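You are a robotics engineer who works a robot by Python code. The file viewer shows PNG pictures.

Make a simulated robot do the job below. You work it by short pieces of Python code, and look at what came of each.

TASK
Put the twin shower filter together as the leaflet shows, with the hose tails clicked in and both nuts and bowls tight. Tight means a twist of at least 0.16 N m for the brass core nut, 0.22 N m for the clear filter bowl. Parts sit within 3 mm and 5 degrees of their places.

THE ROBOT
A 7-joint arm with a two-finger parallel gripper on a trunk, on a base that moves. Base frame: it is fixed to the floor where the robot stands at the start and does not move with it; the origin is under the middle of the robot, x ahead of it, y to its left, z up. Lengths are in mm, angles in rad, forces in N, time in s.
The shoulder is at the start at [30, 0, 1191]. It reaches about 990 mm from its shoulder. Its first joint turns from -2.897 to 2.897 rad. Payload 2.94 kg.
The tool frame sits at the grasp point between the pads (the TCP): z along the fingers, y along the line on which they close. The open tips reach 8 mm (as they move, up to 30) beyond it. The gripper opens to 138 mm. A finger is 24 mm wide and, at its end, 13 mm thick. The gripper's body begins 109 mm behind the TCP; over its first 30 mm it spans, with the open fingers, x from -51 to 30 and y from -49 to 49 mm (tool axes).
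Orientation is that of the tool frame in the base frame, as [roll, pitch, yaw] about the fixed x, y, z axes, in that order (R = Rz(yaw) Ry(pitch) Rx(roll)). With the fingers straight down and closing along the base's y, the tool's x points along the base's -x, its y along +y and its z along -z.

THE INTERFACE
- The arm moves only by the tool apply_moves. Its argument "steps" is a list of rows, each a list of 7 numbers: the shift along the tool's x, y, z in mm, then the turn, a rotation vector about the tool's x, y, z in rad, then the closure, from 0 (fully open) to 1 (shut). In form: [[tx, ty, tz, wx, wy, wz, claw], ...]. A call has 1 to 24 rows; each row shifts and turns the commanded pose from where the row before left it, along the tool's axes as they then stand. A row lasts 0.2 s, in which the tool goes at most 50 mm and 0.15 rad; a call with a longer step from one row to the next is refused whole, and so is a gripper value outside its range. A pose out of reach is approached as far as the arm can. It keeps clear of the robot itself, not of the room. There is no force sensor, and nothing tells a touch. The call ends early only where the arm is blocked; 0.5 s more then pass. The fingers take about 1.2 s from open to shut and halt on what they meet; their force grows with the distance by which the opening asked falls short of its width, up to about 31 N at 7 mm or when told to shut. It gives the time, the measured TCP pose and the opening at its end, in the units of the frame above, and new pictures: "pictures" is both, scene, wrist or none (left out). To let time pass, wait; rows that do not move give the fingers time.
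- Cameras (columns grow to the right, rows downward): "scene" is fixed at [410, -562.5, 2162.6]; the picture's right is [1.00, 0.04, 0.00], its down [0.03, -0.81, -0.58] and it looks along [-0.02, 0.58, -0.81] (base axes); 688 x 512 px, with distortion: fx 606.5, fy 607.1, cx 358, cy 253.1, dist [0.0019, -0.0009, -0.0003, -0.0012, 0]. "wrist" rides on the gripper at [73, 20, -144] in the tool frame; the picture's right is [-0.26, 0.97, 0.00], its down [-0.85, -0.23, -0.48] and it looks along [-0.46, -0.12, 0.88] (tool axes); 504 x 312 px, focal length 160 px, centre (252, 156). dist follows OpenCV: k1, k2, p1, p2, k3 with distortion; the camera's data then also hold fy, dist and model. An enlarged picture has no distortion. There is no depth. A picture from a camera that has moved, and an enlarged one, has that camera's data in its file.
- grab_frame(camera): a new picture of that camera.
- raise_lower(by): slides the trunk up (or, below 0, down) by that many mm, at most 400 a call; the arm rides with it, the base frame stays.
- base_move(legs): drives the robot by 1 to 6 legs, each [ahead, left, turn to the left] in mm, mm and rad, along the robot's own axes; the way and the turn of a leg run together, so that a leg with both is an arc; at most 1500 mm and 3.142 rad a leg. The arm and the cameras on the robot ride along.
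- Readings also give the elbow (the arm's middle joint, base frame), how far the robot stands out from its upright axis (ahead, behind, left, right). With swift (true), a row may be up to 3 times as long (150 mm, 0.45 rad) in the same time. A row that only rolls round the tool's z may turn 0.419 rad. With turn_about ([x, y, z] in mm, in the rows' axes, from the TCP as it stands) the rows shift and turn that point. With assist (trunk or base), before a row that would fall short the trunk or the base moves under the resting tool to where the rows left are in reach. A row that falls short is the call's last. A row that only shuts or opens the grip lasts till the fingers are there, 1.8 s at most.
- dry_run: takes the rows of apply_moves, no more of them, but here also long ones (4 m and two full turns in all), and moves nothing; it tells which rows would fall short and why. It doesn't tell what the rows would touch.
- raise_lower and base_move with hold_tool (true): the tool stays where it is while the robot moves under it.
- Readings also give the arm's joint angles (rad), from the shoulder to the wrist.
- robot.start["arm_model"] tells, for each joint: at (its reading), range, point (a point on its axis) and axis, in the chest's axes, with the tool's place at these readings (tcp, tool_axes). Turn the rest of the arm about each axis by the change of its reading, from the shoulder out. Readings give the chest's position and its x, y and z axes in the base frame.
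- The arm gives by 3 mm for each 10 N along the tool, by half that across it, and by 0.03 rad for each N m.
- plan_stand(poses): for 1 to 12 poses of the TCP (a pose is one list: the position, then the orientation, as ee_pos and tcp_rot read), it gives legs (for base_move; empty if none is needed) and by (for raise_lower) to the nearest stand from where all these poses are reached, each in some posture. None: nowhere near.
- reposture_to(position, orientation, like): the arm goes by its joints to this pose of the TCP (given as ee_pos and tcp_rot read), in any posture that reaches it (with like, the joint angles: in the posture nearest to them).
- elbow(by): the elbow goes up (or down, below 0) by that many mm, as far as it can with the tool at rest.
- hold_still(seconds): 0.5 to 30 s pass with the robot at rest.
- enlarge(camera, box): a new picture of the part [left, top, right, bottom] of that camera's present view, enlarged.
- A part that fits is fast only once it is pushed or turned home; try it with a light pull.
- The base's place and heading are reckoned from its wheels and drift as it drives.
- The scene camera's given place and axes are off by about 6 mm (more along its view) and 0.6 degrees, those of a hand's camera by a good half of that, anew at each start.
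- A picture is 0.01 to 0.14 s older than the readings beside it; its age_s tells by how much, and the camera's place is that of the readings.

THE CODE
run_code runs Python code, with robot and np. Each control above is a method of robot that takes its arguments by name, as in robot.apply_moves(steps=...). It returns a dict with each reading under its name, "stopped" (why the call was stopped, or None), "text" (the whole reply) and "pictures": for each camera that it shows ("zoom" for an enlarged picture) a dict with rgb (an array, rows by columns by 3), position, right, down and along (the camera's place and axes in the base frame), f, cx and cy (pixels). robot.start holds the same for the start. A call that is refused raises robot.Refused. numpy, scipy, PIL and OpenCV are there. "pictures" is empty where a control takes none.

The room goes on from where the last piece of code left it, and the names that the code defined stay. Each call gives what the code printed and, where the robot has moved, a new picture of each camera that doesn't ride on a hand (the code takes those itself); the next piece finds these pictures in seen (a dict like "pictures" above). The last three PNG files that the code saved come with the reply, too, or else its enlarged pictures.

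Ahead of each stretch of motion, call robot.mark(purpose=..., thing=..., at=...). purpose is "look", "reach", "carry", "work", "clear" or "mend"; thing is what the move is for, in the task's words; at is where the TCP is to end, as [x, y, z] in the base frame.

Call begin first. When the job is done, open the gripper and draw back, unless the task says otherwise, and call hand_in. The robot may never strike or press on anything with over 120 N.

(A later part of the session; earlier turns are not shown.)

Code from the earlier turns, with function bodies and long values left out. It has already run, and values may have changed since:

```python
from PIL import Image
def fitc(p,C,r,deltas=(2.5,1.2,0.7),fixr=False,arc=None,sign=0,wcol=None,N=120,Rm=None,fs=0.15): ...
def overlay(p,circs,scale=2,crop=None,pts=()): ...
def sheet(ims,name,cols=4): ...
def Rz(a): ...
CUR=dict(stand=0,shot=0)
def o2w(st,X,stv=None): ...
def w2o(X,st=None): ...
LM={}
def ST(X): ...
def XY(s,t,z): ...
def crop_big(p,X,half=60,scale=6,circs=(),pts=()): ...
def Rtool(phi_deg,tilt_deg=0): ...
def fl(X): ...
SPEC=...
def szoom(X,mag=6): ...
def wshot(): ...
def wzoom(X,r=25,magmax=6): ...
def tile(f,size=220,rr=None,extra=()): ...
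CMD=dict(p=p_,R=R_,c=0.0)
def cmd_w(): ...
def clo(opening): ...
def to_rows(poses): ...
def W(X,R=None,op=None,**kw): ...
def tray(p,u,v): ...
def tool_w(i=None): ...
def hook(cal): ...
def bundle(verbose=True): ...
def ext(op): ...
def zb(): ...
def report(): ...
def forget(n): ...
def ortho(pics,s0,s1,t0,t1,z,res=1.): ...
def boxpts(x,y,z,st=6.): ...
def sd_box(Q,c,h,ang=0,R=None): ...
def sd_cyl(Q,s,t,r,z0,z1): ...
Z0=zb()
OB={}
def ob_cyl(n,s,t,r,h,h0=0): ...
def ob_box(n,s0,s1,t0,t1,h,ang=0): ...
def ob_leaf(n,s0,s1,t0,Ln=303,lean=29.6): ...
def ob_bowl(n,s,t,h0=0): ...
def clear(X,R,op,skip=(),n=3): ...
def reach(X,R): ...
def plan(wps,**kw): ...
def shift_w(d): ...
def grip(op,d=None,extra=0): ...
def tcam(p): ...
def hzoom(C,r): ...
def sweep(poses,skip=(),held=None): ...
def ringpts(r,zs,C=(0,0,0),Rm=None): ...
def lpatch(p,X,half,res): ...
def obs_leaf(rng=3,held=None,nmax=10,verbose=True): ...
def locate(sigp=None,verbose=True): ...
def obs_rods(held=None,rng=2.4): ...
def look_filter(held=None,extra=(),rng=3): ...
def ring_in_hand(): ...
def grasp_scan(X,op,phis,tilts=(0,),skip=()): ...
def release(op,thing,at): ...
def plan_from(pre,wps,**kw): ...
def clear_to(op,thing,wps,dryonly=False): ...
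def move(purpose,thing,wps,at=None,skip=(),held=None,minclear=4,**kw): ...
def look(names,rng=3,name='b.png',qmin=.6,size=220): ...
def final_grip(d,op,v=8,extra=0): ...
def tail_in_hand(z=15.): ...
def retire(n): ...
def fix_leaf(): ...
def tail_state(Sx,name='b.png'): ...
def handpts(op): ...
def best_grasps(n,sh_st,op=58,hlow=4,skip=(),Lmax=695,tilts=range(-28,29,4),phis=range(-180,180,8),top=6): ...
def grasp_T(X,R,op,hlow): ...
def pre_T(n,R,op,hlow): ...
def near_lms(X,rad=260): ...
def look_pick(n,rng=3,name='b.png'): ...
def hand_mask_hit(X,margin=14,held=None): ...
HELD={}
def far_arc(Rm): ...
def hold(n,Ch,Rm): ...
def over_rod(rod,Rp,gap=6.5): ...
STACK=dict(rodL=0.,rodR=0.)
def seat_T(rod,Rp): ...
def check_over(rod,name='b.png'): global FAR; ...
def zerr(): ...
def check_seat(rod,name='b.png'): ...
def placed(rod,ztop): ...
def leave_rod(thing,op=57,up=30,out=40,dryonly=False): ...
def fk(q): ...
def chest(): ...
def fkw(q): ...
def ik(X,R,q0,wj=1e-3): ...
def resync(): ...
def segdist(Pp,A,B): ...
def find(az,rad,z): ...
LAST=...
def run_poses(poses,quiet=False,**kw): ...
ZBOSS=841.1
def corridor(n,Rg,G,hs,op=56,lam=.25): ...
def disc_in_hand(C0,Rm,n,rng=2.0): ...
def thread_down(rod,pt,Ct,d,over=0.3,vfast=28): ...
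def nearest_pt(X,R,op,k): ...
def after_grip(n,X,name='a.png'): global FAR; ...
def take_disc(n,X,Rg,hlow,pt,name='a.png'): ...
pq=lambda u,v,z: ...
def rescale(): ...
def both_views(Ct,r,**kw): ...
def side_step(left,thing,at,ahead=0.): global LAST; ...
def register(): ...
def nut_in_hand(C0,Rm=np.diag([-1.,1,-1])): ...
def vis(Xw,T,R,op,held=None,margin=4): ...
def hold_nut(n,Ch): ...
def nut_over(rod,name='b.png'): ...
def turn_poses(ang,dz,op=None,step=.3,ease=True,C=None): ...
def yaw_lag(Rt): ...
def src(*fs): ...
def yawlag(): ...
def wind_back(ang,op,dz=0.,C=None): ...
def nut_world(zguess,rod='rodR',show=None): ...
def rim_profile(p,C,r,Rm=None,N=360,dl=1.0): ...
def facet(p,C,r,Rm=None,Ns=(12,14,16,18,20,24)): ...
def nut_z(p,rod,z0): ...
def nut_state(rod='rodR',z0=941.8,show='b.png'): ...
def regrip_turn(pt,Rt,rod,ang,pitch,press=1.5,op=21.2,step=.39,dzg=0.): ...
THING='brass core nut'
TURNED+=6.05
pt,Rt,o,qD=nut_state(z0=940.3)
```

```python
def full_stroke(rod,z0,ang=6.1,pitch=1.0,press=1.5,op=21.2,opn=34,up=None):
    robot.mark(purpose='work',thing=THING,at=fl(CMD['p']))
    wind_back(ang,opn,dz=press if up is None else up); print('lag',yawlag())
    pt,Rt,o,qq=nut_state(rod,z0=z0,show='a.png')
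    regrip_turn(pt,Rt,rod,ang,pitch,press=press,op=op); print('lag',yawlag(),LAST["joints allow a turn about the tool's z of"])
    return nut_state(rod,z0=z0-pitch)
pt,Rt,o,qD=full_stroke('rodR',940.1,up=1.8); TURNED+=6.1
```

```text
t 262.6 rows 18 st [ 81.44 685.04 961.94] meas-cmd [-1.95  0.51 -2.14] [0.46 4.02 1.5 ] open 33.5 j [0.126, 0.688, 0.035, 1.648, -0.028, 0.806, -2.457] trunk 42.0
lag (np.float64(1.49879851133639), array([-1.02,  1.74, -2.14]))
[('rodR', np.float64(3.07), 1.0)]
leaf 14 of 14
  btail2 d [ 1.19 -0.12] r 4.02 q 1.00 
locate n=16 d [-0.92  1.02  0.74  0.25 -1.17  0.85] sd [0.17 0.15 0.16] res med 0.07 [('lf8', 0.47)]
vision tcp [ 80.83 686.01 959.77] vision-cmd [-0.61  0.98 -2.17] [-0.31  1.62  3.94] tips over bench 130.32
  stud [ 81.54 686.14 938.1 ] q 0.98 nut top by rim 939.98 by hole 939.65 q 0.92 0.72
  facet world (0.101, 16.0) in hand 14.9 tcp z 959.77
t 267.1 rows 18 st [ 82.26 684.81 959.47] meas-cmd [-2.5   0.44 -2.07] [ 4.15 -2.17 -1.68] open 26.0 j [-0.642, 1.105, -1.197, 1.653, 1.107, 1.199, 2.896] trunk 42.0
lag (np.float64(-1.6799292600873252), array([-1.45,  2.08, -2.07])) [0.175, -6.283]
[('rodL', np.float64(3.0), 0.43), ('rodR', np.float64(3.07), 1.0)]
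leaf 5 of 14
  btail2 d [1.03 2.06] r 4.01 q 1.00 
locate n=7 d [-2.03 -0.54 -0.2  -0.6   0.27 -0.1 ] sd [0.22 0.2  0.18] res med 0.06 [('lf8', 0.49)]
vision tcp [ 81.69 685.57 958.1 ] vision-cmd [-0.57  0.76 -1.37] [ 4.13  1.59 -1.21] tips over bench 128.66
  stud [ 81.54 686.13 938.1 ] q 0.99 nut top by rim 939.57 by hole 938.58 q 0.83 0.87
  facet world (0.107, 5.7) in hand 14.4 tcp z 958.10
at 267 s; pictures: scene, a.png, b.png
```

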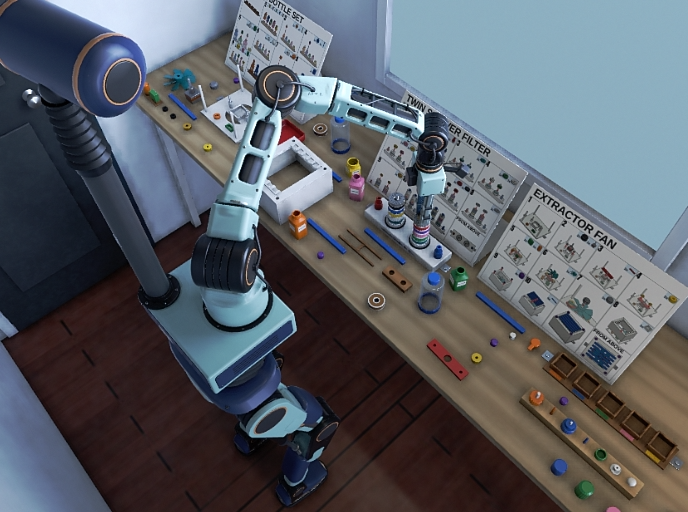

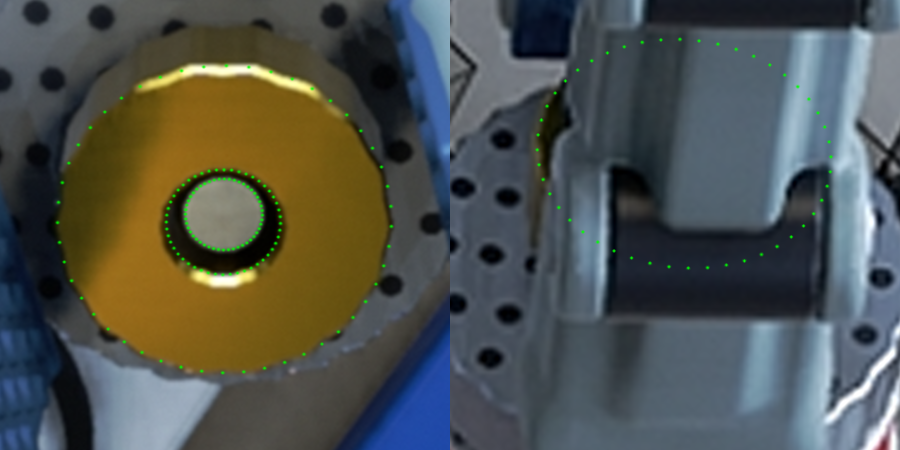

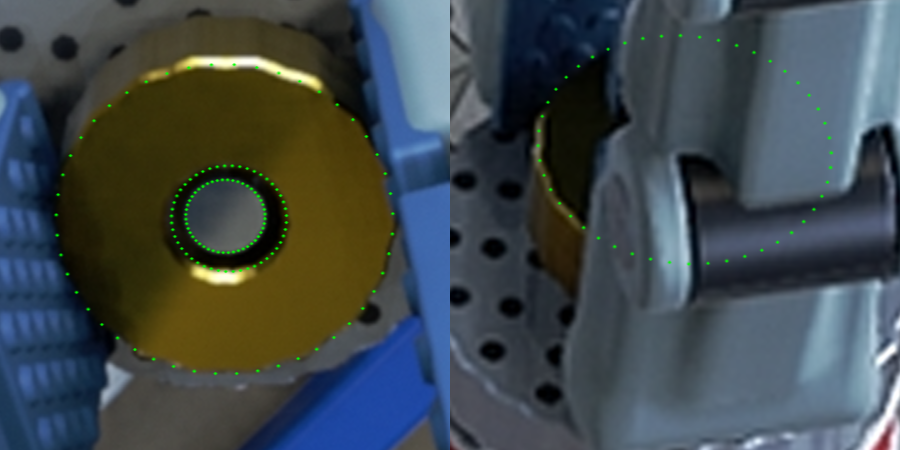

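```python
pt,Rt,o,qD=full_stroke('rodR',939.0,up=2.8,press=1.0); TURNED+=6.1
```

```text
t 271.4 rows 18 st [ 82.19 684.79 962.27] meas-cmd [-3.49  1.38 -1.77] [2.49 3.09 2.5 ] open 34.0 j [0.14, 0.689, 0.052, 1.644, -0.042, 0.81, -2.445] trunk 42.0
lag (np.float64(2.496093606652485), array([-1.49,  3.44, -1.77]))
[('rodR', np.float64(3.08), 1.0)]
leaf 14 of 14
  btail2 d [ 1.97 -0.13] r 4.02 q 1.00 
locate n=16 d [-1.12  1.36 -0.09  0.47  0.21 -1.15] sd [0.17 0.15 0.16] res med 0.04 [('lf8', 0.43)]
vision tcp [ 80.83 686.02 960.25] vision-cmd [-1.37  1.23 -2.02] [-1.41  2.76  2.87] tips over bench 130.81
  stud [ 81.48 686.11 938.1 ] q 0.97 nut top by rim 938.63 by hole 938.25 q 0.92 0.72
  facet world (0.117, 5.3) in hand 4.3 tcp z 960.25
t 275.6 rows 18 st [ 83.05 684.58 960.3 ] meas-cmd [-3.71  0.8  -5.2 ] [ 7.21  2.59 -3.69] open 25.4 j [-0.641, 1.11, -1.199, 1.651, 1.115, 1.204, 2.89] trunk 42.0
lag (np.float64(-3.6890996324468586), array([-2.06,  3.18, -5.2 ])) [0.175, -6.283]
[('rodL', np.float64(3.01), 0.43), ('rodR', np.float64(3.07), 0.97)]
leaf 5 of 14
  btail2 d [1.59 1.24] r 4.01 q 1.00 
locate n=7 d [-1.94  0.21  0.04  0.48  0.39  0.95] sd [0.26 0.21 0.22] res med 0.09 []
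vision tcp [ 82.08 686.08 956.68] vision-cmd [-0.97  1.5  -3.62] [ 3.51  5.45 -1.59] tips over bench 127.25
  stud [ 81.47 686.14 938.1 ] q 0.97 nut top by rim 939.17 by hole 938.25 q 0.89 0.82
  facet world (0.093, 12.3) in hand 1.0 tcp z 956.68
at 276 s; pictures: scene, a.png, b.png
```

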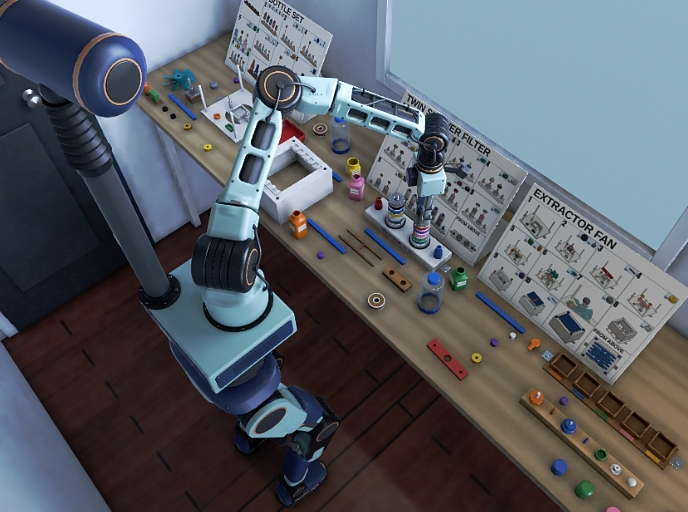

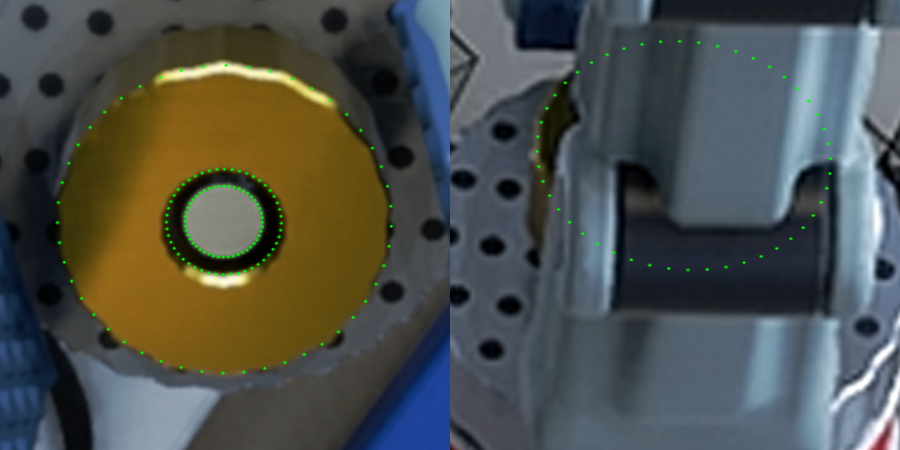

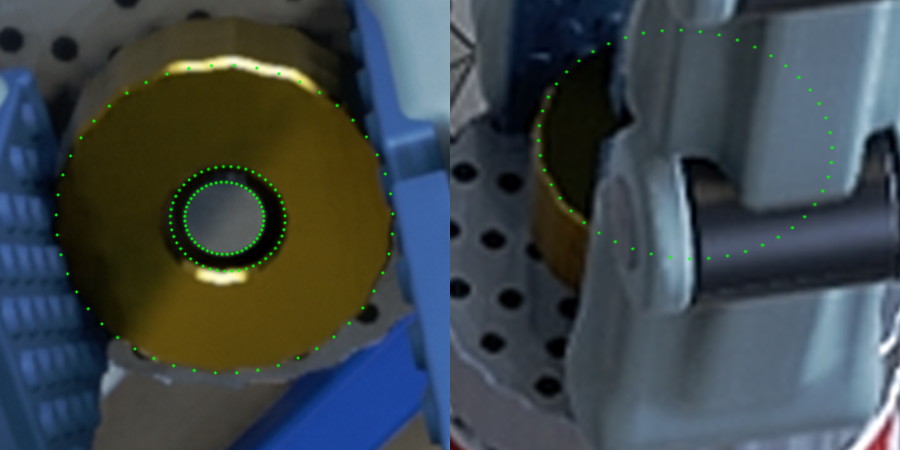

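```python
robot.mark(purpose='work',thing=THING,at=fl(CMD['p']))
ps=[(CMD['p'],CMD['R'],clo(15))]+turn_poses(0.15,0,op=15,step=.05,ease=False)
run_poses(ps); print('lag',yawlag(),LAST["joints allow a turn about the tool's z of"])
pt,Rt,o,qE=nut_state('rodR',z0=938.5)
```

```text
t 277.0 rows 4 st [ 82.99 684.57 960.3 ] meas-cmd [-3.79  0.81 -5.4 ] [ 3.16  6.24 11.3 ] open 25.1 j [-0.66, 1.171, -1.269, 1.646, 1.178, 1.269, 3.0] trunk 42.0
lag (np.float64(11.303854607891392), array([-2.11,  3.25, -5.4 ])) [0.0, -6.283]
[('rodR', np.float64(3.09), 1.0)]
leaf 14 of 14
  btail2 d [0.25 0.3 ] r 4.02 q 1.00 
locate n=16 d [-0.48  0.04 -0.17  0.06 -0.26  2.72] sd [0.17 0.15 0.16] res med 0.06 [('lf8', 0.47)]
vision tcp [ 81.93 685.91 956.34] vision-cmd [-1.06  1.33 -3.96] [-1.15  5.69 13.17] tips over bench 126.91
  stud [ 81.51 686.1  938.1 ] q 0.98 nut top by rim 938.59 by hole 938.22 q 0.9 0.81
  facet world (0.109, 10.2) in hand 6.7 tcp z 956.34
at 277 s; pictures: scene, b.png
```

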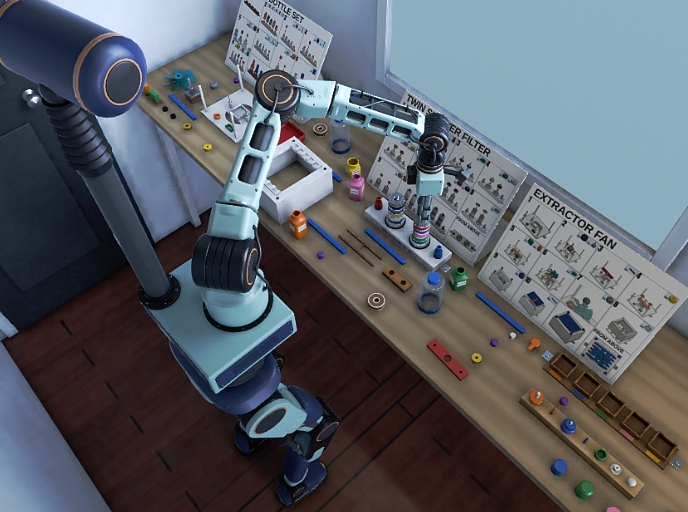

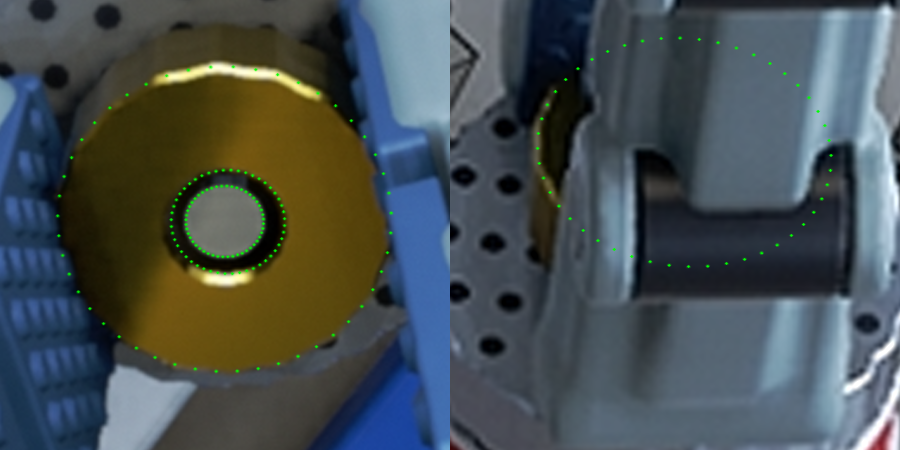

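```python
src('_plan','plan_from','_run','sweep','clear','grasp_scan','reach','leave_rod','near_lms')
print({k:ST(v) for k,v in LM.items() if not k.startswith('lf') and not k.endswith('_old')})
print(list(OB.keys())); print(SPEC.get('nutB'),SPEC.get('nutA'))
```

```text
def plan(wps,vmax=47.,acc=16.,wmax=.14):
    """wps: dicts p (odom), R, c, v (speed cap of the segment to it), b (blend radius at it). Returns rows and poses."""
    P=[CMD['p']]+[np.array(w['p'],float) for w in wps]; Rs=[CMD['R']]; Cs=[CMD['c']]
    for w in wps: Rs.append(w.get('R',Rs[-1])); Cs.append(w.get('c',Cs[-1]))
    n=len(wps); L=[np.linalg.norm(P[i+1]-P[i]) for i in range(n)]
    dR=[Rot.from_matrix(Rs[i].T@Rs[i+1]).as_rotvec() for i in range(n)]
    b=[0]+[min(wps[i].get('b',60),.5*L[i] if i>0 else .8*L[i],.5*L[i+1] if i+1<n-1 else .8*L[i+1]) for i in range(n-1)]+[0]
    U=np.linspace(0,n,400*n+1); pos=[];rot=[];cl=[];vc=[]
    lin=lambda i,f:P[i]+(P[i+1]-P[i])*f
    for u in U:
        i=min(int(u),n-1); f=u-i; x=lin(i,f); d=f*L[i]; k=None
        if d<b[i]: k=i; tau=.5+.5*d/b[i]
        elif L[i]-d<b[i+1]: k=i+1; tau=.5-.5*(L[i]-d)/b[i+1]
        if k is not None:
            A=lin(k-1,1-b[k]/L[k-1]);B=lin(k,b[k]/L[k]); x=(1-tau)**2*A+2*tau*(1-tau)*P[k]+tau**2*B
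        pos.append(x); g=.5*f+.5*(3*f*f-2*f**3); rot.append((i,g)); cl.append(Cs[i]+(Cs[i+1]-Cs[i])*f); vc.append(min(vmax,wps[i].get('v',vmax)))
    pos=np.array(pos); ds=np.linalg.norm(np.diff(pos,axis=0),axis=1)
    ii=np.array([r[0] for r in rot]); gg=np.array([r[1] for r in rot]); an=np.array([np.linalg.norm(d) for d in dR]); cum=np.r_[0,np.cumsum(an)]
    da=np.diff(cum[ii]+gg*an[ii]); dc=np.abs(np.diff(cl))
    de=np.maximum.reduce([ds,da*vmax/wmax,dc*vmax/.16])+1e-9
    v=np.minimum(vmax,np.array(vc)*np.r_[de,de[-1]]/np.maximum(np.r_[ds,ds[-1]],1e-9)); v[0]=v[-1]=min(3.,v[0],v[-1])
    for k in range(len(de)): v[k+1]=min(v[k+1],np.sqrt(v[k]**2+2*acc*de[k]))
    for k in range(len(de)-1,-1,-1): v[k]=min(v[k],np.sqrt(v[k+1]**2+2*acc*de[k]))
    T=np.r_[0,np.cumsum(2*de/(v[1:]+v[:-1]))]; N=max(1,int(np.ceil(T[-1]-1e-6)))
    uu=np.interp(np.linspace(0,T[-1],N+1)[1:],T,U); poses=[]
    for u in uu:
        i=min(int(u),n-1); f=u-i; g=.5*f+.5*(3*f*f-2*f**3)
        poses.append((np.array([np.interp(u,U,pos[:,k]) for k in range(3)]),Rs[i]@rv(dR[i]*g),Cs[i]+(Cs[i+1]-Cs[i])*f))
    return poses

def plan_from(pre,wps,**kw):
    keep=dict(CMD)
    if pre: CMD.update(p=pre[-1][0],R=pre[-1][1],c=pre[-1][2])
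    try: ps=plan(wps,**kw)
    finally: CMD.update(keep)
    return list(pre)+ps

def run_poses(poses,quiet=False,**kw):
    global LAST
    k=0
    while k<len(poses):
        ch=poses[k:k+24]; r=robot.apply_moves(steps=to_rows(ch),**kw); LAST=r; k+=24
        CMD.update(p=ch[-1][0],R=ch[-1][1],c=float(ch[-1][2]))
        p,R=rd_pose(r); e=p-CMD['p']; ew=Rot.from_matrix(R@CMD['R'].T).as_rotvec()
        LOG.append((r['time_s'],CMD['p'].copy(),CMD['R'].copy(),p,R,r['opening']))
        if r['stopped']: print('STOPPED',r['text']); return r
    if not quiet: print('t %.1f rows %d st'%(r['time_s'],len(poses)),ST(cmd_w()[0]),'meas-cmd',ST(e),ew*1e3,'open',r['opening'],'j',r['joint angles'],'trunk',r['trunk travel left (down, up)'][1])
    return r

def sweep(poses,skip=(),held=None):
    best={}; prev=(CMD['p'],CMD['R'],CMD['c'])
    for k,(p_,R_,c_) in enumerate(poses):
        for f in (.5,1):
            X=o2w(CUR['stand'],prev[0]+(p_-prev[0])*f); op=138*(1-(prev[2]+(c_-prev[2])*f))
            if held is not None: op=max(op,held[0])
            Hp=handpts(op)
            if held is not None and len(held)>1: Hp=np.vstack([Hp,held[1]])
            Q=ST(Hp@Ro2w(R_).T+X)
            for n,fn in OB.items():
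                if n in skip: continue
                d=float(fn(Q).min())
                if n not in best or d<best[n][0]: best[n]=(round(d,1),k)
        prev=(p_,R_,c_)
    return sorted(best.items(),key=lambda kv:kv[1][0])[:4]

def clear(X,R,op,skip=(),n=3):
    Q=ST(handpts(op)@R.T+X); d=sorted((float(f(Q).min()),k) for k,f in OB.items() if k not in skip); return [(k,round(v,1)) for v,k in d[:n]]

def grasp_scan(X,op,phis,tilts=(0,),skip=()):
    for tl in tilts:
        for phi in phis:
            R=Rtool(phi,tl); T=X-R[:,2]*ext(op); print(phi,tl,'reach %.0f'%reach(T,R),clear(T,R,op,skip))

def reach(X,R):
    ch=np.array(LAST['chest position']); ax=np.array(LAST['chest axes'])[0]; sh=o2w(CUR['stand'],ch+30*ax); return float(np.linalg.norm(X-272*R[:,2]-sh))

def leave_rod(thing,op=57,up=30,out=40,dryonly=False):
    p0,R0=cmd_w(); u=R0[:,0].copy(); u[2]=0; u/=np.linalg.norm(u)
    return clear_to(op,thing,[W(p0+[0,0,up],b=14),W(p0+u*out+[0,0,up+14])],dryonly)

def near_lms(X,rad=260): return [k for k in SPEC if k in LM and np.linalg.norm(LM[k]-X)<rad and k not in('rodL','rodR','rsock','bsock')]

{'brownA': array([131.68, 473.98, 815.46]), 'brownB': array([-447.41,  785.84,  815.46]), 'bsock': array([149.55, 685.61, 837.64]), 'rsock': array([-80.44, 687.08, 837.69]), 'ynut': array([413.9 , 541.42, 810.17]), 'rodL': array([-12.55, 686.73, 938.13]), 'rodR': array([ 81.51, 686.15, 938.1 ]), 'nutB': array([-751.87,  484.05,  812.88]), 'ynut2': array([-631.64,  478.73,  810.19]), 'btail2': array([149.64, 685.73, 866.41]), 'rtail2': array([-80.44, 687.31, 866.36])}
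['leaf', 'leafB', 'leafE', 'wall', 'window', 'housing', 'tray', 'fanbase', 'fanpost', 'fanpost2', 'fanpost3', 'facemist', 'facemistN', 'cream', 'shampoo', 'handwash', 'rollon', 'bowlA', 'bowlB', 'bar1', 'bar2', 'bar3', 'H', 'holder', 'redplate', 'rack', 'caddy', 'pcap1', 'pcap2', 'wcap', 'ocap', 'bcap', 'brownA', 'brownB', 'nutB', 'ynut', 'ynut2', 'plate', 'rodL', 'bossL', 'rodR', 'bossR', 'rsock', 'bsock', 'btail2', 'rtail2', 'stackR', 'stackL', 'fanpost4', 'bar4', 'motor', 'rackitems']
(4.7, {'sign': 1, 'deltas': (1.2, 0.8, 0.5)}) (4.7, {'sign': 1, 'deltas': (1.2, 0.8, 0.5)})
at 277 s; pictures: none, as the robot has not moved
```

```python
STACK['rodR']=938.4-ZBOSS; s_,t_,_=ST(LM['rodR']); ob_cyl('nutR',s_,t_,13,938.4-Z0,40); HELD.clear()
p0,R0=cmd_w(); print('phi',np.degrees(np.arctan2(-R0[1,0],-R0[0,0])))
robot.mark(purpose='clear',thing='brass core nut',at=fl(w2o(p0+XY(-15,-8,50))))
run_poses([(CMD['p'],CMD['R'],clo(37))]); print('lag',yawlag())
pt,Rt,o,qF=nut_state('rodR',z0=938.5)
ps=plan([W(p0+[0,0,25],R0@Rz(-.35),op=38,b=10),W(p0+XY(-15,-8,50),R0@Rz(-1.15))],wmax=.3); print(len(ps),sweep(ps,skip=('nutR','rodR','stackR')))
print(np.round(to_rows(ps),2))
run_poses(ps)
```

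```text
phi -177.23383298111042
t 277.6 rows 1 st [ 82.99 684.57 960.3 ] meas-cmd [-1.88  0.6  -3.9 ] [4.25 5.3  2.3 ] open 37.1 j [-0.66, 1.169, -1.271, 1.648, 1.178, 1.271, 3.007] trunk 42.0
lag (np.float64(2.3031881580952414), array([-0.91,  1.75, -3.9 ]))
[('rodR', np.float64(3.09), 1.0)]
leaf 14 of 14
  btail2 d [-0.33  0.99] r 4.03 q 1.00 
locate n=16 d [-0.34 -1.03 -0.86  0.05  0.29 -0.25] sd [0.17 0.15 0.16] res med 0.05 [('lf8', 0.44)]
vision tcp [ 83.27 685.27 957.62] vision-cmd [ 0.28  0.69 -2.67] [-0.93  5.42  3.8 ] tips over bench 128.24
  stud [ 81.49 686.15 938.1 ] q 1.00 nut top by rim 938.46 by hole 939.20 q 0.89 0.78
  facet world (0.103, 10.6) in hand 7.6 tcp z 957.62
7 [('stackL', (43.2, 0)), ('rodL', (56.9, 0)), ('btail2', (72.5, 0)), ('leaf', (92.9, 0))]
[[  0.     0.    -5.51   0.     0.    -0.06   0.73]
 [  0.    -0.    -8.78   0.     0.    -0.15   0.73]
 [ -2.58  -1.58 -14.46   0.     0.    -0.23   0.72]
 [ -3.43  -3.4   -7.81   0.     0.    -0.27   0.72]
 [ -1.99  -3.52  -5.95   0.     0.    -0.23   0.72]
 [ -0.88  -3.02  -4.63   0.     0.    -0.15   0.72]
 [ -0.27  -1.93  -2.86   0.     0.    -0.06   0.72]]
Traceback (most recent call last):
  File "code132", line 8, in <module>
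    run_poses(ps)
    ~~~~~~~~~^^^^
  File "code61", line 9, in run_poses
    r=_run(poses[k:k+24],quiet=quiet or k+24<len(poses),**kw); k+=24
  File "code17", line 53, in run_poses
    ch=poses[k:k+24]; r=robot.apply_moves(steps=to_rows(ch),**kw); LAST=r; k+=24
                        ~~~~~~~~~~~~~~~~~^^^^^^^^^^^^^^^^^^^^^^^^
Refused: row 3 steps farther than a row can; nothing moved
at 278 s; pictures: scene, b.png
```

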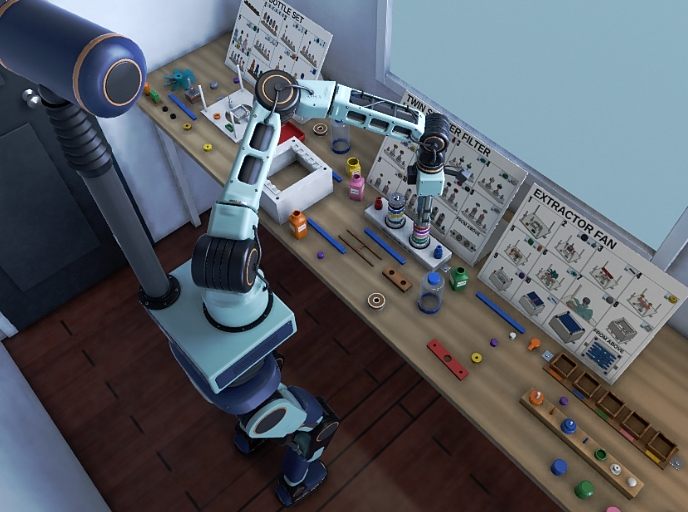

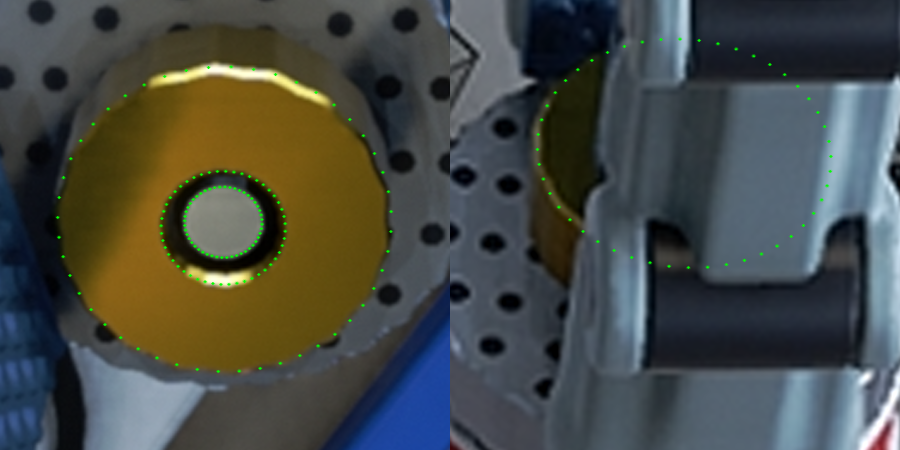

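```python
ps=plan([W(p0+[0,0,25],R0@Rz(-.25),op=38,b=10),W(p0+XY(-15,-8,50),R0@Rz(-.7))]); print(len(ps),sweep(ps,skip=('nutR','rodR','stackR')))
run_poses(ps)
# reach check from the new stand
b=ST(o2w(CUR['stand'],np.r_[LAST['robot x, y, heading'][:2],0])); print('base',b)
for ds in (150,170,185,200):
    sh=XY(b[0]-ds,b[1]+30,1192)
    out=[]
    for nm,X in dict(nutB=XY(-752,484,834),rodL=XY(-12.5,687,960),bowlA=XY(226,573,945),bowlB=XY(-353,787.6,945),Rhigh=XY(81.5,686,1100),Rseat=XY(81.5,686,970)).items():
        out.append((nm,round(float(np.linalg.norm(X+[0,0,272]-sh)))))
    print(ds,out)
```

```text
8 [('stackL', (43.5, 0)), ('rodL', (57.2, 0)), ('btail2', (72.1, 0)), ('leaf', (92.1, 0))]
t 279.6 rows 8 st [  67.99  676.57 1010.3 ] meas-cmd [-1.52  1.86 -3.4 ] [ 2.53 -0.34  0.32] open 37.1 j [-0.703, 1.021, -1.258, 1.663, 1.026, 1.257, 2.393] trunk 42.0
base [ 24.03 127.78   0.  ]
150 [('nutB', 711), ('rodL', 543), ('bowlA', 545), ('bowlB', 670), ('Rhigh', 595), ('Rseat', 570)]
170 [('nutB', 694), ('rodL', 547), ('bowlA', 558), ('bowlB', 663), ('Rhigh', 603), ('Rseat', 577)]
185 [('nutB', 681), ('rodL', 551), ('bowlA', 568), ('bowlB', 659), ('Rhigh', 608), ('Rseat', 583)]
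200 [('nutB', 668), ('rodL', 555), ('bowlA', 578), ('bowlB', 655), ('Rhigh', 615), ('Rseat', 590)]
at 280 s; pictures: scene
```

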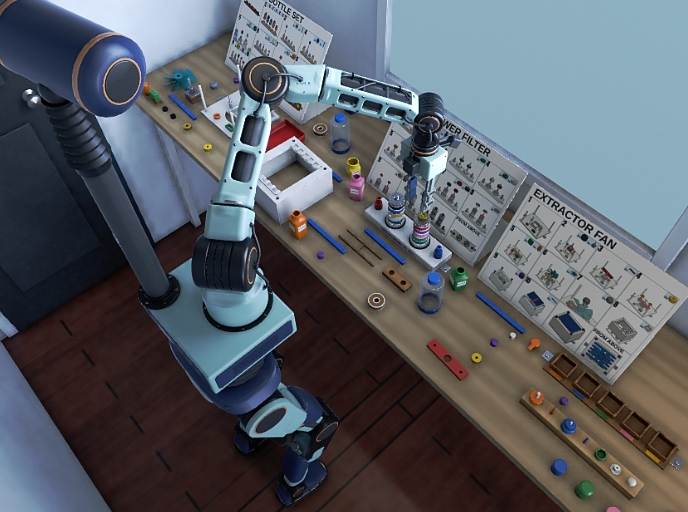

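```python
side_step(220,'brass core nut',XY(-752,484,834))
pt,Rt=register()
```

```text
time_s: 282.0
ee_pos: [366.6, 591.2, 1007.4]
tcp_rot: [-3.14, 0.0, 0.758]
opening: 37.1
joint angles: [-0.703, 1.023, -1.258, 1.662, 1.026, 1.258, 2.395]
elbow: [26.5, 555.0, 1369.1]
trunk travel left (down, up): [-412.0, 42.0]
robot x, y, heading: [-46.8, 226.2, 0.792]
stands out: [647.0, 283.0, 283.0, 283.0]
chest position: [-45.4, 225.2, 1191.8]
chest axes: [[0.7014, 0.7128, 0.0], [-0.7128, 0.7014, -0.0004], [-0.0003, 0.0003, 1.0]]
meas-cmd [-2.36  4.1  -2.9 ] base st [-193.06  129.01    0.  ]
[('lf0', 0.97, 0.8, 2.2), ('lf1', 0.89, 0.0, 2.4), ('lf2', 0.95, -0.3, 2.4), ('lf3', 0.92, 0.6, 2.7), ('lf4', 0.87, 0.2, 2.9), ('lf5', 0.91, -0.6, 2.8), ('lf6', 0.9, -0.7, 2.7), ('lf15', 0.92, 0.4, 1.9)]
  btail2 d [-3.27  3.27] r 5.34 q 0.33 REJ
  rtail2 d [0.18 1.6 ] r 4.05 q 0.97 
  brownA d [0.09 2.21] r 19.25 q 1.00 
cost 224.8 n 901 wrist [1.69 1.48 2.73] [-3.52 -6.41  2.6 ] stand [  0.63   0.83 -18.17] shot d [ 0.    0.    0.54 -0.    0.2  -0.02]
 worst [('bsock', 'scene', 0.77), ('rodR', 1, 0.66), ('bsock', 1, 0.53), ('rodL', 1, 0.47), ('nutA_old', 1, 0.41)]
[('rodL', np.float64(2.98), 1.0), ('rodR', np.float64(3.08), 1.0)]
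cost 225.2 n 904 wrist [1.7  1.48 2.73] [-3.53 -6.43  2.6 ] stand [  0.76   0.68 -18.09] shot d [ 0.    0.    0.62  0.29  0.53 -0.02]
 worst [('bsock', 'scene', 0.77), ('rodR', 1, 0.66), ('bsock', 1, 0.53), ('rodL', 1, 0.46), ('nutA_old', 1, 0.41)]
vision tcp [-145.77  679.55 1008.31] vision-cmd [-1.51  3.29 -1.99] [ 2.01  1.09 -0.99] tips over bench 178.89
at 282 s; pictures: scene, b.png
```

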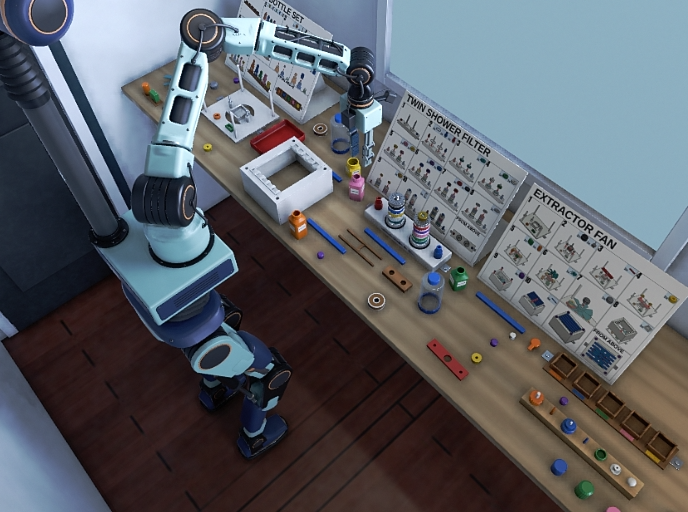

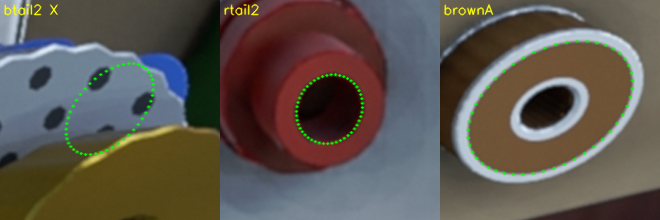

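```python
X=LM['nutB'].copy(); X[2]=zb()+5.5
grasp_scan(X,38,(0,15,30,45,60,75,90),skip=('nutB',))
Rg=Rtool(45); Tg=grasp_T(LM['nutB'],Rg,38,5.5); print(ST(Tg))
p0,R0=cmd_w(); print('phi',np.degrees(np.arctan2(-R0[1,0],-R0[0,0])))
wps=[W(XY(-420,575,1010),Rtool(-50),b=150),W(XY(-745,486,975),Rtool(38),b=70),W(Tg+[0,0,45],Rg,op=38)]
ps=plan(wps); print(len(ps),sweep(ps)); print(robot.dry_run(steps=to_rows(ps[::-1][::2][::-1]))['text'])
p=szoom(LM['nutB'],4); 
Image.fromarray(crop_big(p,LM['nutB'],120,3,[(LM['nutB'],12.7)])).save('b.png')
```

```text
0 0 reach 654 [('bar4', 3.6), ('fanpost3', 35.7), ('fanbase', 39.8)]
15 0 reach 654 [('bar4', 3.5), ('fanpost3', 40.3), ('fanbase', 44.5)]
30 0 reach 654 [('bar4', 10.0), ('fanpost3', 39.3), ('fanbase', 51.0)]
45 0 reach 654 [('bar4', 17.9), ('fanpost3', 41.1), ('fanbase', 58.9)]
60 0 reach 654 [('bar4', 23.2), ('fanpost3', 42.4), ('fanbase', 51.0)]
75 0 reach 654 [('bar4', 29.0), ('fanpost3', 39.6), ('fanbase', 44.5)]
90 0 reach 654 [('bar4', 26.6), ('fanbase', 39.8), ('fanpost3', 40.6)]
[-751.61  484.11  834.89]
phi -137.62429231700366
27 [('nutB', (37.5, 26)), ('fanpost2', (43.2, 18)), ('bar4', (45.8, 26)), ('fanpost3', (60.9, 23))]
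every row is in reach
at 282 s; pictures: scene, b.png
```

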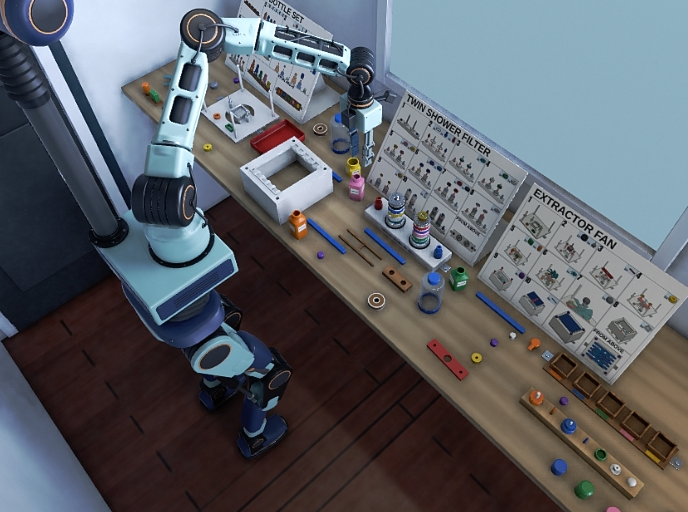

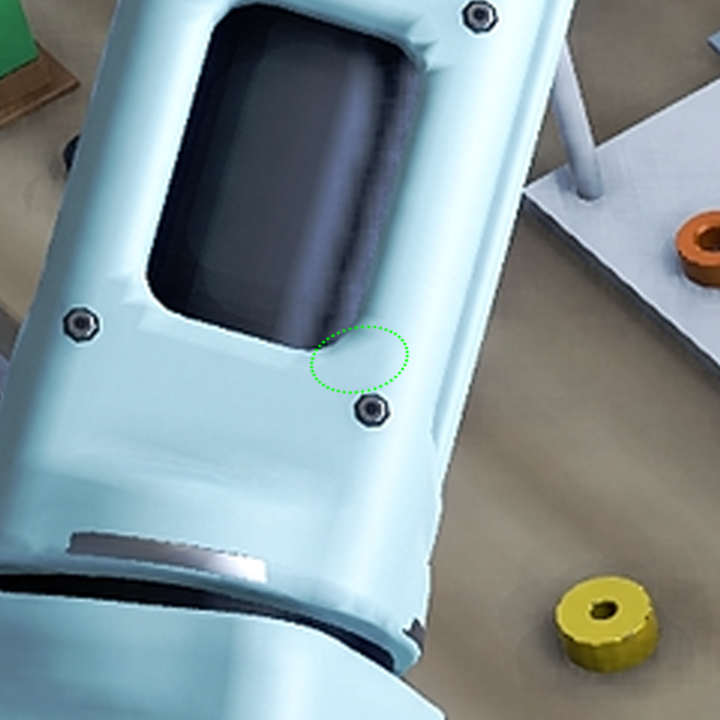

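```python
BA=XY(226,573,928.5); BB=XY(-353,787.6,928.5)
wshot(); pt,Rt=look_filter(extra=['rtail2','brownA'])
qBB=wzoom(BB-[0,0,60],75); pA=szoom(BA-[0,0,60],6); pB=szoom(BB-[0,0,60],6)
def bowl_circs(B): return [(B,15),(B-[0,0,14],29.5),(B-[0,0,129],29.5)]
Image.fromarray(overlay(qBB,bowl_circs(BB),2.5)).save('a.png')
sheet([crop_big(pA,BA-[0,0,62],190,2,bowl_circs(BA)),crop_big(pB,BB-[0,0,62],190,2,bowl_circs(BB))],'b.png',2)
```

```text
[('rodL', np.float64(2.98), 1.0), ('rodR', np.float64(3.06), 1.0)]
leaf 8 of 8
  rtail2 d [0.09 0.15] r 4.04 q 1.00 
  brownA d [-0.16  0.55] r 19.25 q 1.00 
locate n=12 d [-0.05  0.03  0.61  0.21  0.37 -0.04] sd [0.22 0.2  0.14] res med 0.02 []
vision tcp [-145.8   679.55 1008.29] vision-cmd [-1.54  3.28 -2.  ] [ 2.06  0.91 -1.01] tips over bench 178.88
at 282 s; pictures: a.png, b.png
```

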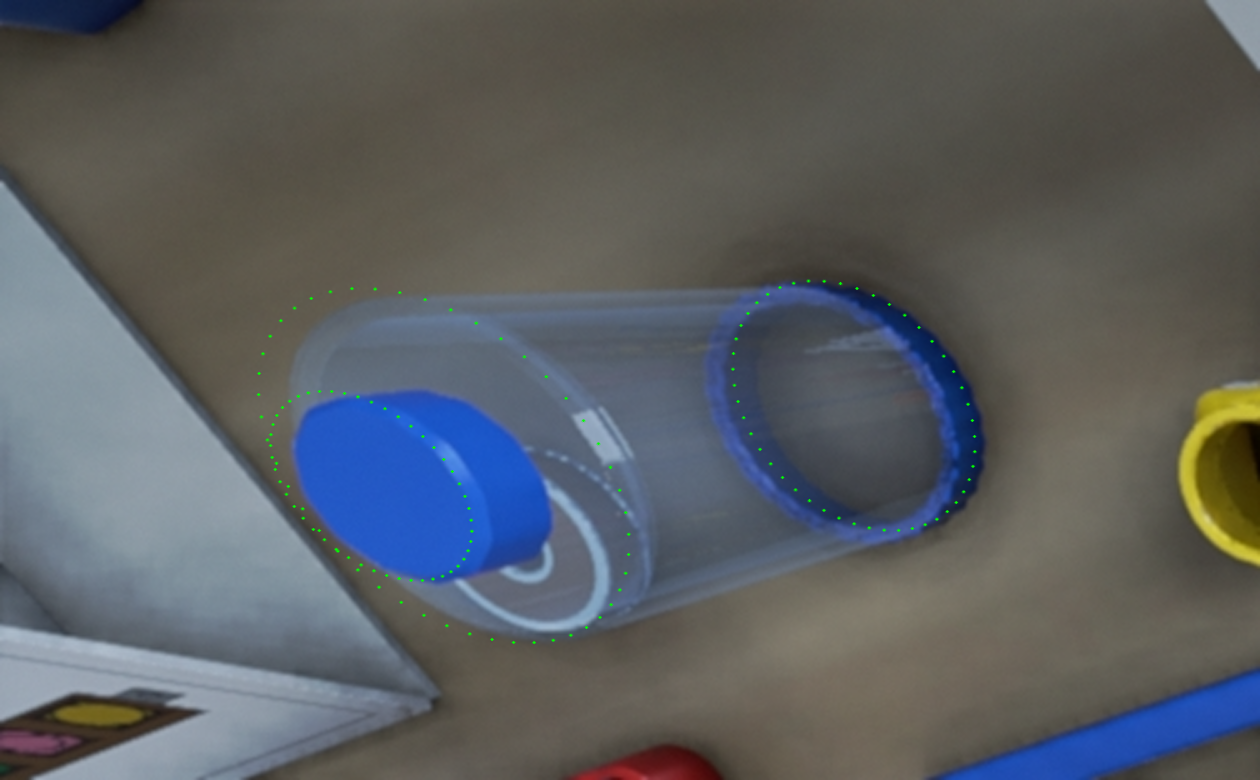

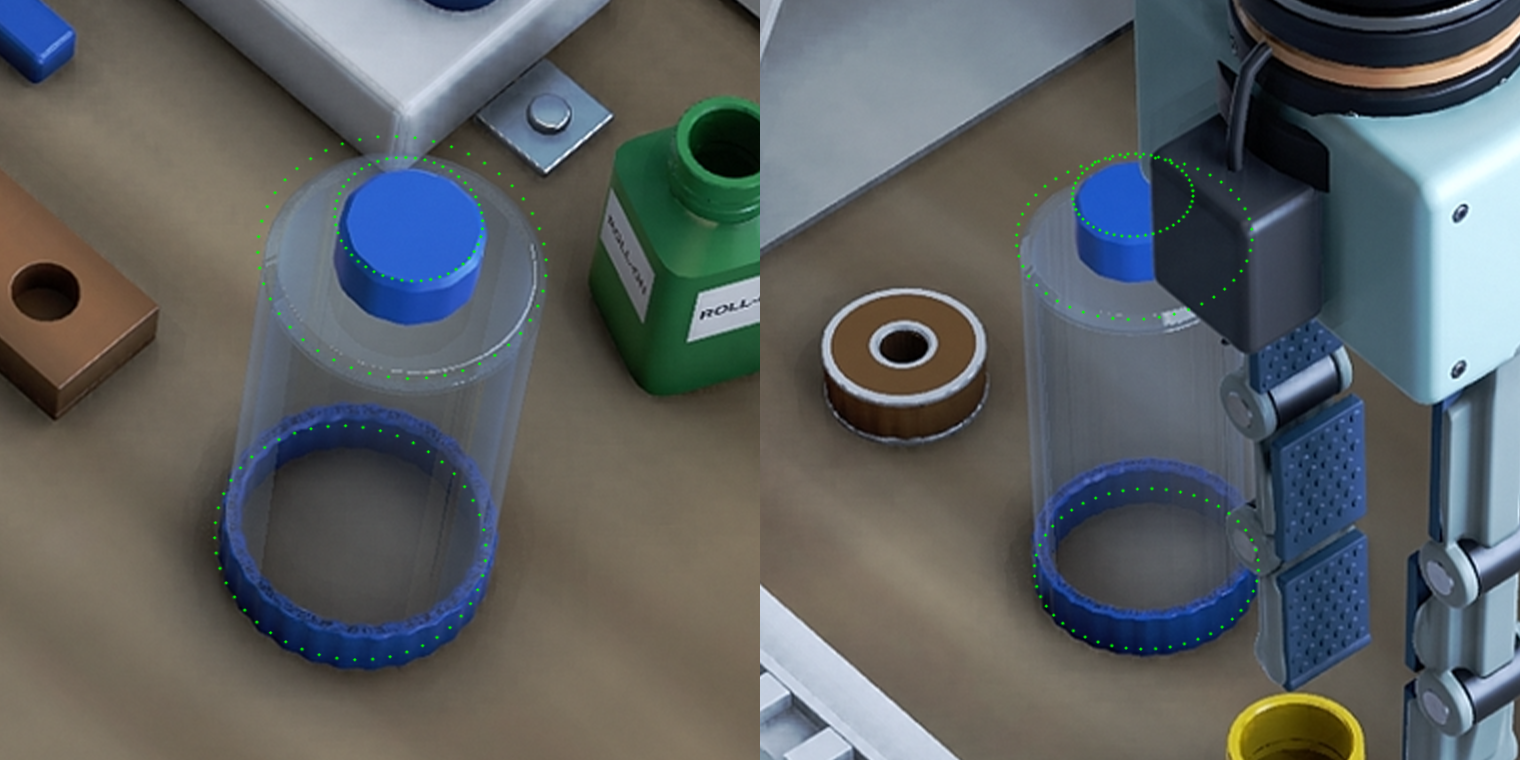

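```python
Rg=Rtool(60); Tg=grasp_T(LM['nutB'],Rg,38,5.5)
wps=[W(XY(-420,575,1010),Rtool(-40),b=150),W(XY(-745,486,975),Rtool(52),b=70),W(Tg+[0,0,42],Rg,op=38)]
move('reach','brass core nut',wps,at=Tg)
pt,Rt,X,qq=look_pick('nutB',rng=7)
```

```text
reach 29 [('nutB', (34.5, 28)), ('fanpost2', (43.7, 19)), ('bar4', (45.5, 28)), ('fanbase', (64.9, 28))]
t 288.6 rows 5 st [-751.61  484.11  876.89] meas-cmd [-1.91  1.9  -2.49] [ 2.91 -0.94 -3.69] open 37.1 j [-1.307, 1.199, -0.539, 1.028, 0.581, 1.047, 0.508] trunk 42.0
  nutB d [ 0.93 -3.  ] r 4.28 q 0.99 
  ynut2 d [ 0.42 -2.88] r 3.60 q 0.89 
locate n=2 d [ 1.07  2.37  0.83  0.77 -0.37  0.05] sd [0.3  0.29 0.42] res med 0.04 []
vision tcp [-754.62  485.13  876.48] vision-cmd [-3.01  1.03 -0.41] [ 3.32  2.08 -4.02] tips over bench 47.07
nutB seen [-751.58  484.03  812.93] map [-751.61  484.11  812.93] q 0.99
at 289 s; pictures: scene, b.png
```

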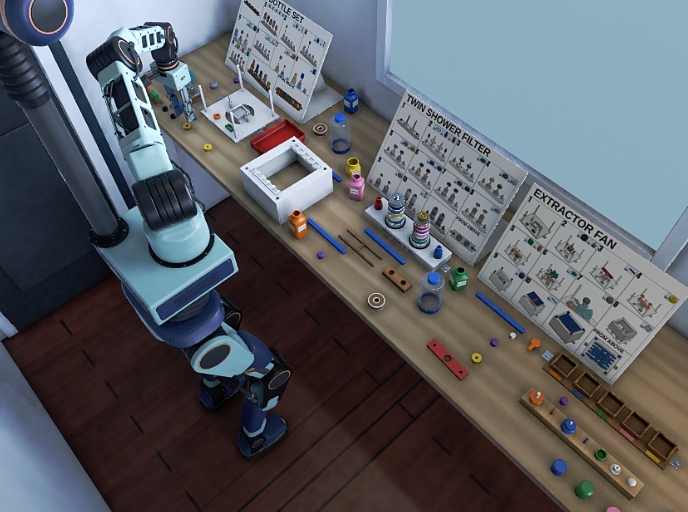

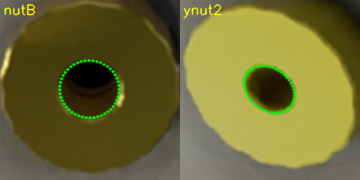

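```python
qz=wzoom(X,24); fo=fitc(qz,X,12.7,deltas=(1.5,.8,.5),fs=.25); print(ST(fo['C']),fo['r'],fo['q'])
Image.fromarray(overlay(qz,[fo],2)).save('a.png')
Tg=grasp_T(X,Rt,38,5.8); Tg[:2]-= (Rt@np.array([0.1,-0.3,0]))[:2]; d=Tg-pt; print('d',ST(d))
move('reach','brass core nut',[W(cmd_w()[0]+d*[1,1,.45],b=10),W(cmd_w()[0]+d,v=12)],skip=('nutB',))
pt,Rt,X,qq=look_pick('nutB',rng=3); print('nut in tool',Rt.T@(X-pt))
p=szoom(X,6); Image.fromarray(crop_big(p,X,60,5,[(X,12.7)])).save('c.png')
```

```text
[-751.87  484.18  812.93] 12.730435456863605 0.9416666666666667
d [  2.77  -1.13 -41.24]
reach 4 [('bar4', (24.4, 3)), ('fanpost3', (44.2, 3)), ('fanbase', (52.2, 3)), ('ynut2', (66.5, 3))]
t 289.9 rows 4 st [-748.84  482.97  835.65] meas-cmd [-2.65  0.22 -1.45] [ 4.66 -1.91 -3.69] open 37.1 j [-1.297, 1.258, -0.513, 1.025, 0.592, 0.984, 0.504] trunk 42.0
  nutB d [-0.28 -1.71] r 4.49 q 0.82 
  ynut2 d [-0.93 -1.77] r 3.67 q 0.96 
locate n=2 d [ 1.07  0.75  0.81  0.12 -0.43  0.25] sd [0.26 0.26 0.34] res med 0.03 []
vision tcp [-751.54  483.38  834.88] vision-cmd [-2.7   0.41 -0.77] [ 4.91  3.31 -5.34] tips over bench 5.46
nutB seen [-751.6   484.11  812.93] map [-751.61  484.11  812.93] q 0.82
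nut in tool [-0.6  -0.17 21.95]
at 290 s; pictures: scene, a.png, b.png, c.png
```

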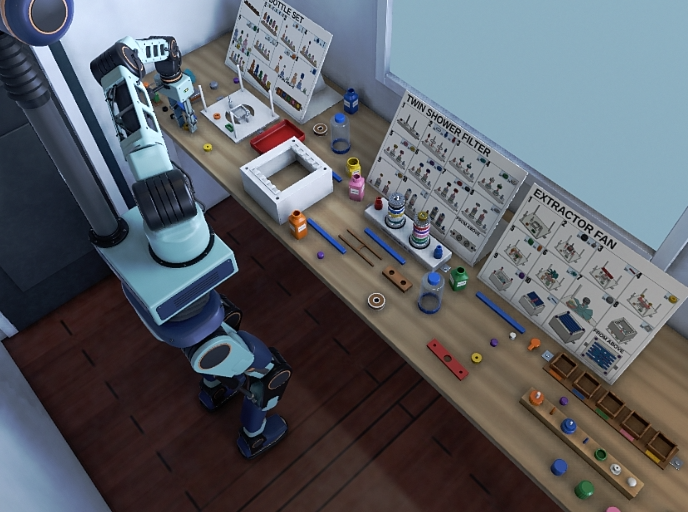

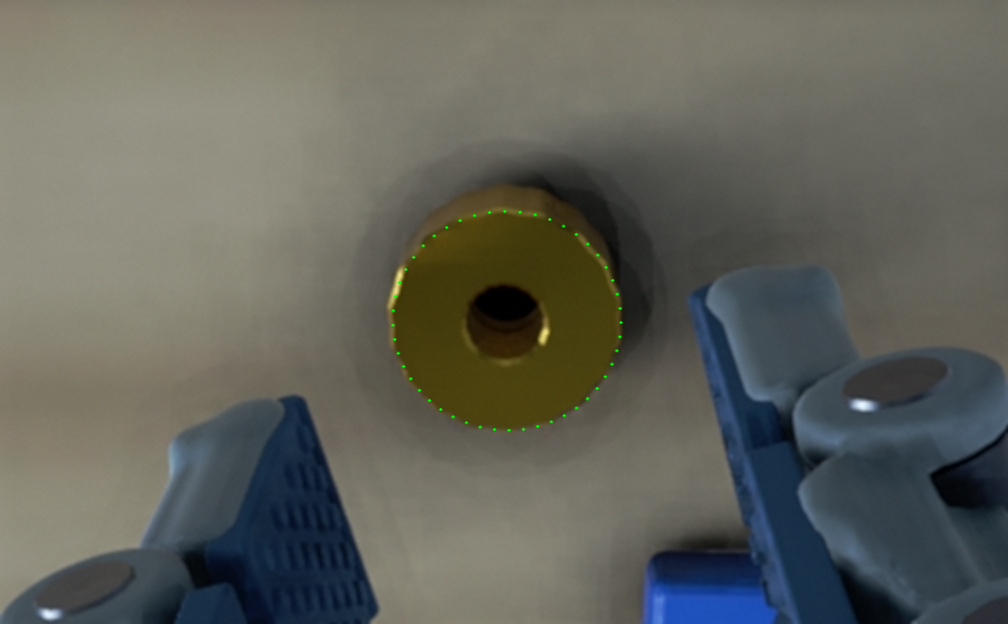

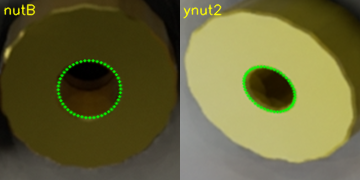

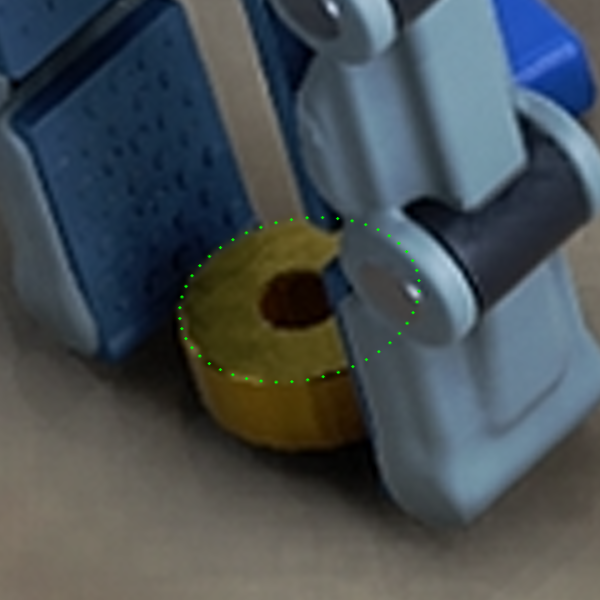

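```python
dd=Rt@np.array([-0.7,0.1,0.3]); 
final_grip(dd,16)
pt,Rt,X2,qq=look_pick('nutB',rng=2,name=None); C0=Rt.T@(X-pt); print(C0)
f1,f2,qh=nut_in_hand(C0)
Image.fromarray(overlay(qh,[f1,f2],2)).save('b.png')
```

```text
t 290.7 rows 2 st [-749.11  483.63  835.36] meas-cmd [-1.51  0.57 -1.16] [ 4.09 -2.93  4.3 ] open 26.2 j [-1.295, 1.257, -0.511, 1.026, 0.588, 0.984, 0.496] trunk 42.0
  nutB d [ 1.35 -1.99] r 4.48 q 0.82 
  ynut2 d [-0.01 -2.31] r 3.66 q 0.89 
locate n=2 d [-0.01  1.81  1.58  0.19 -0.48  0.9 ] sd [0.27 0.26 0.36] res med 0.14 []
vision tcp [-751.99  483.57  836.8 ] vision-cmd [-2.88 -0.06  1.45] [2.91 1.07 4.82] tips over bench 7.33
nutB seen [-751.54  484.19  812.93] map [-751.61  484.11  812.93] q 0.82
[-0.35 -0.52 23.87]
  nut in hand [-0.38 -0.6  23.87] r 4.56 q 0.79 [-0.43 -1.07 23.87] r 12.69 q 0.91
at 291 s; pictures: scene, b.png
```

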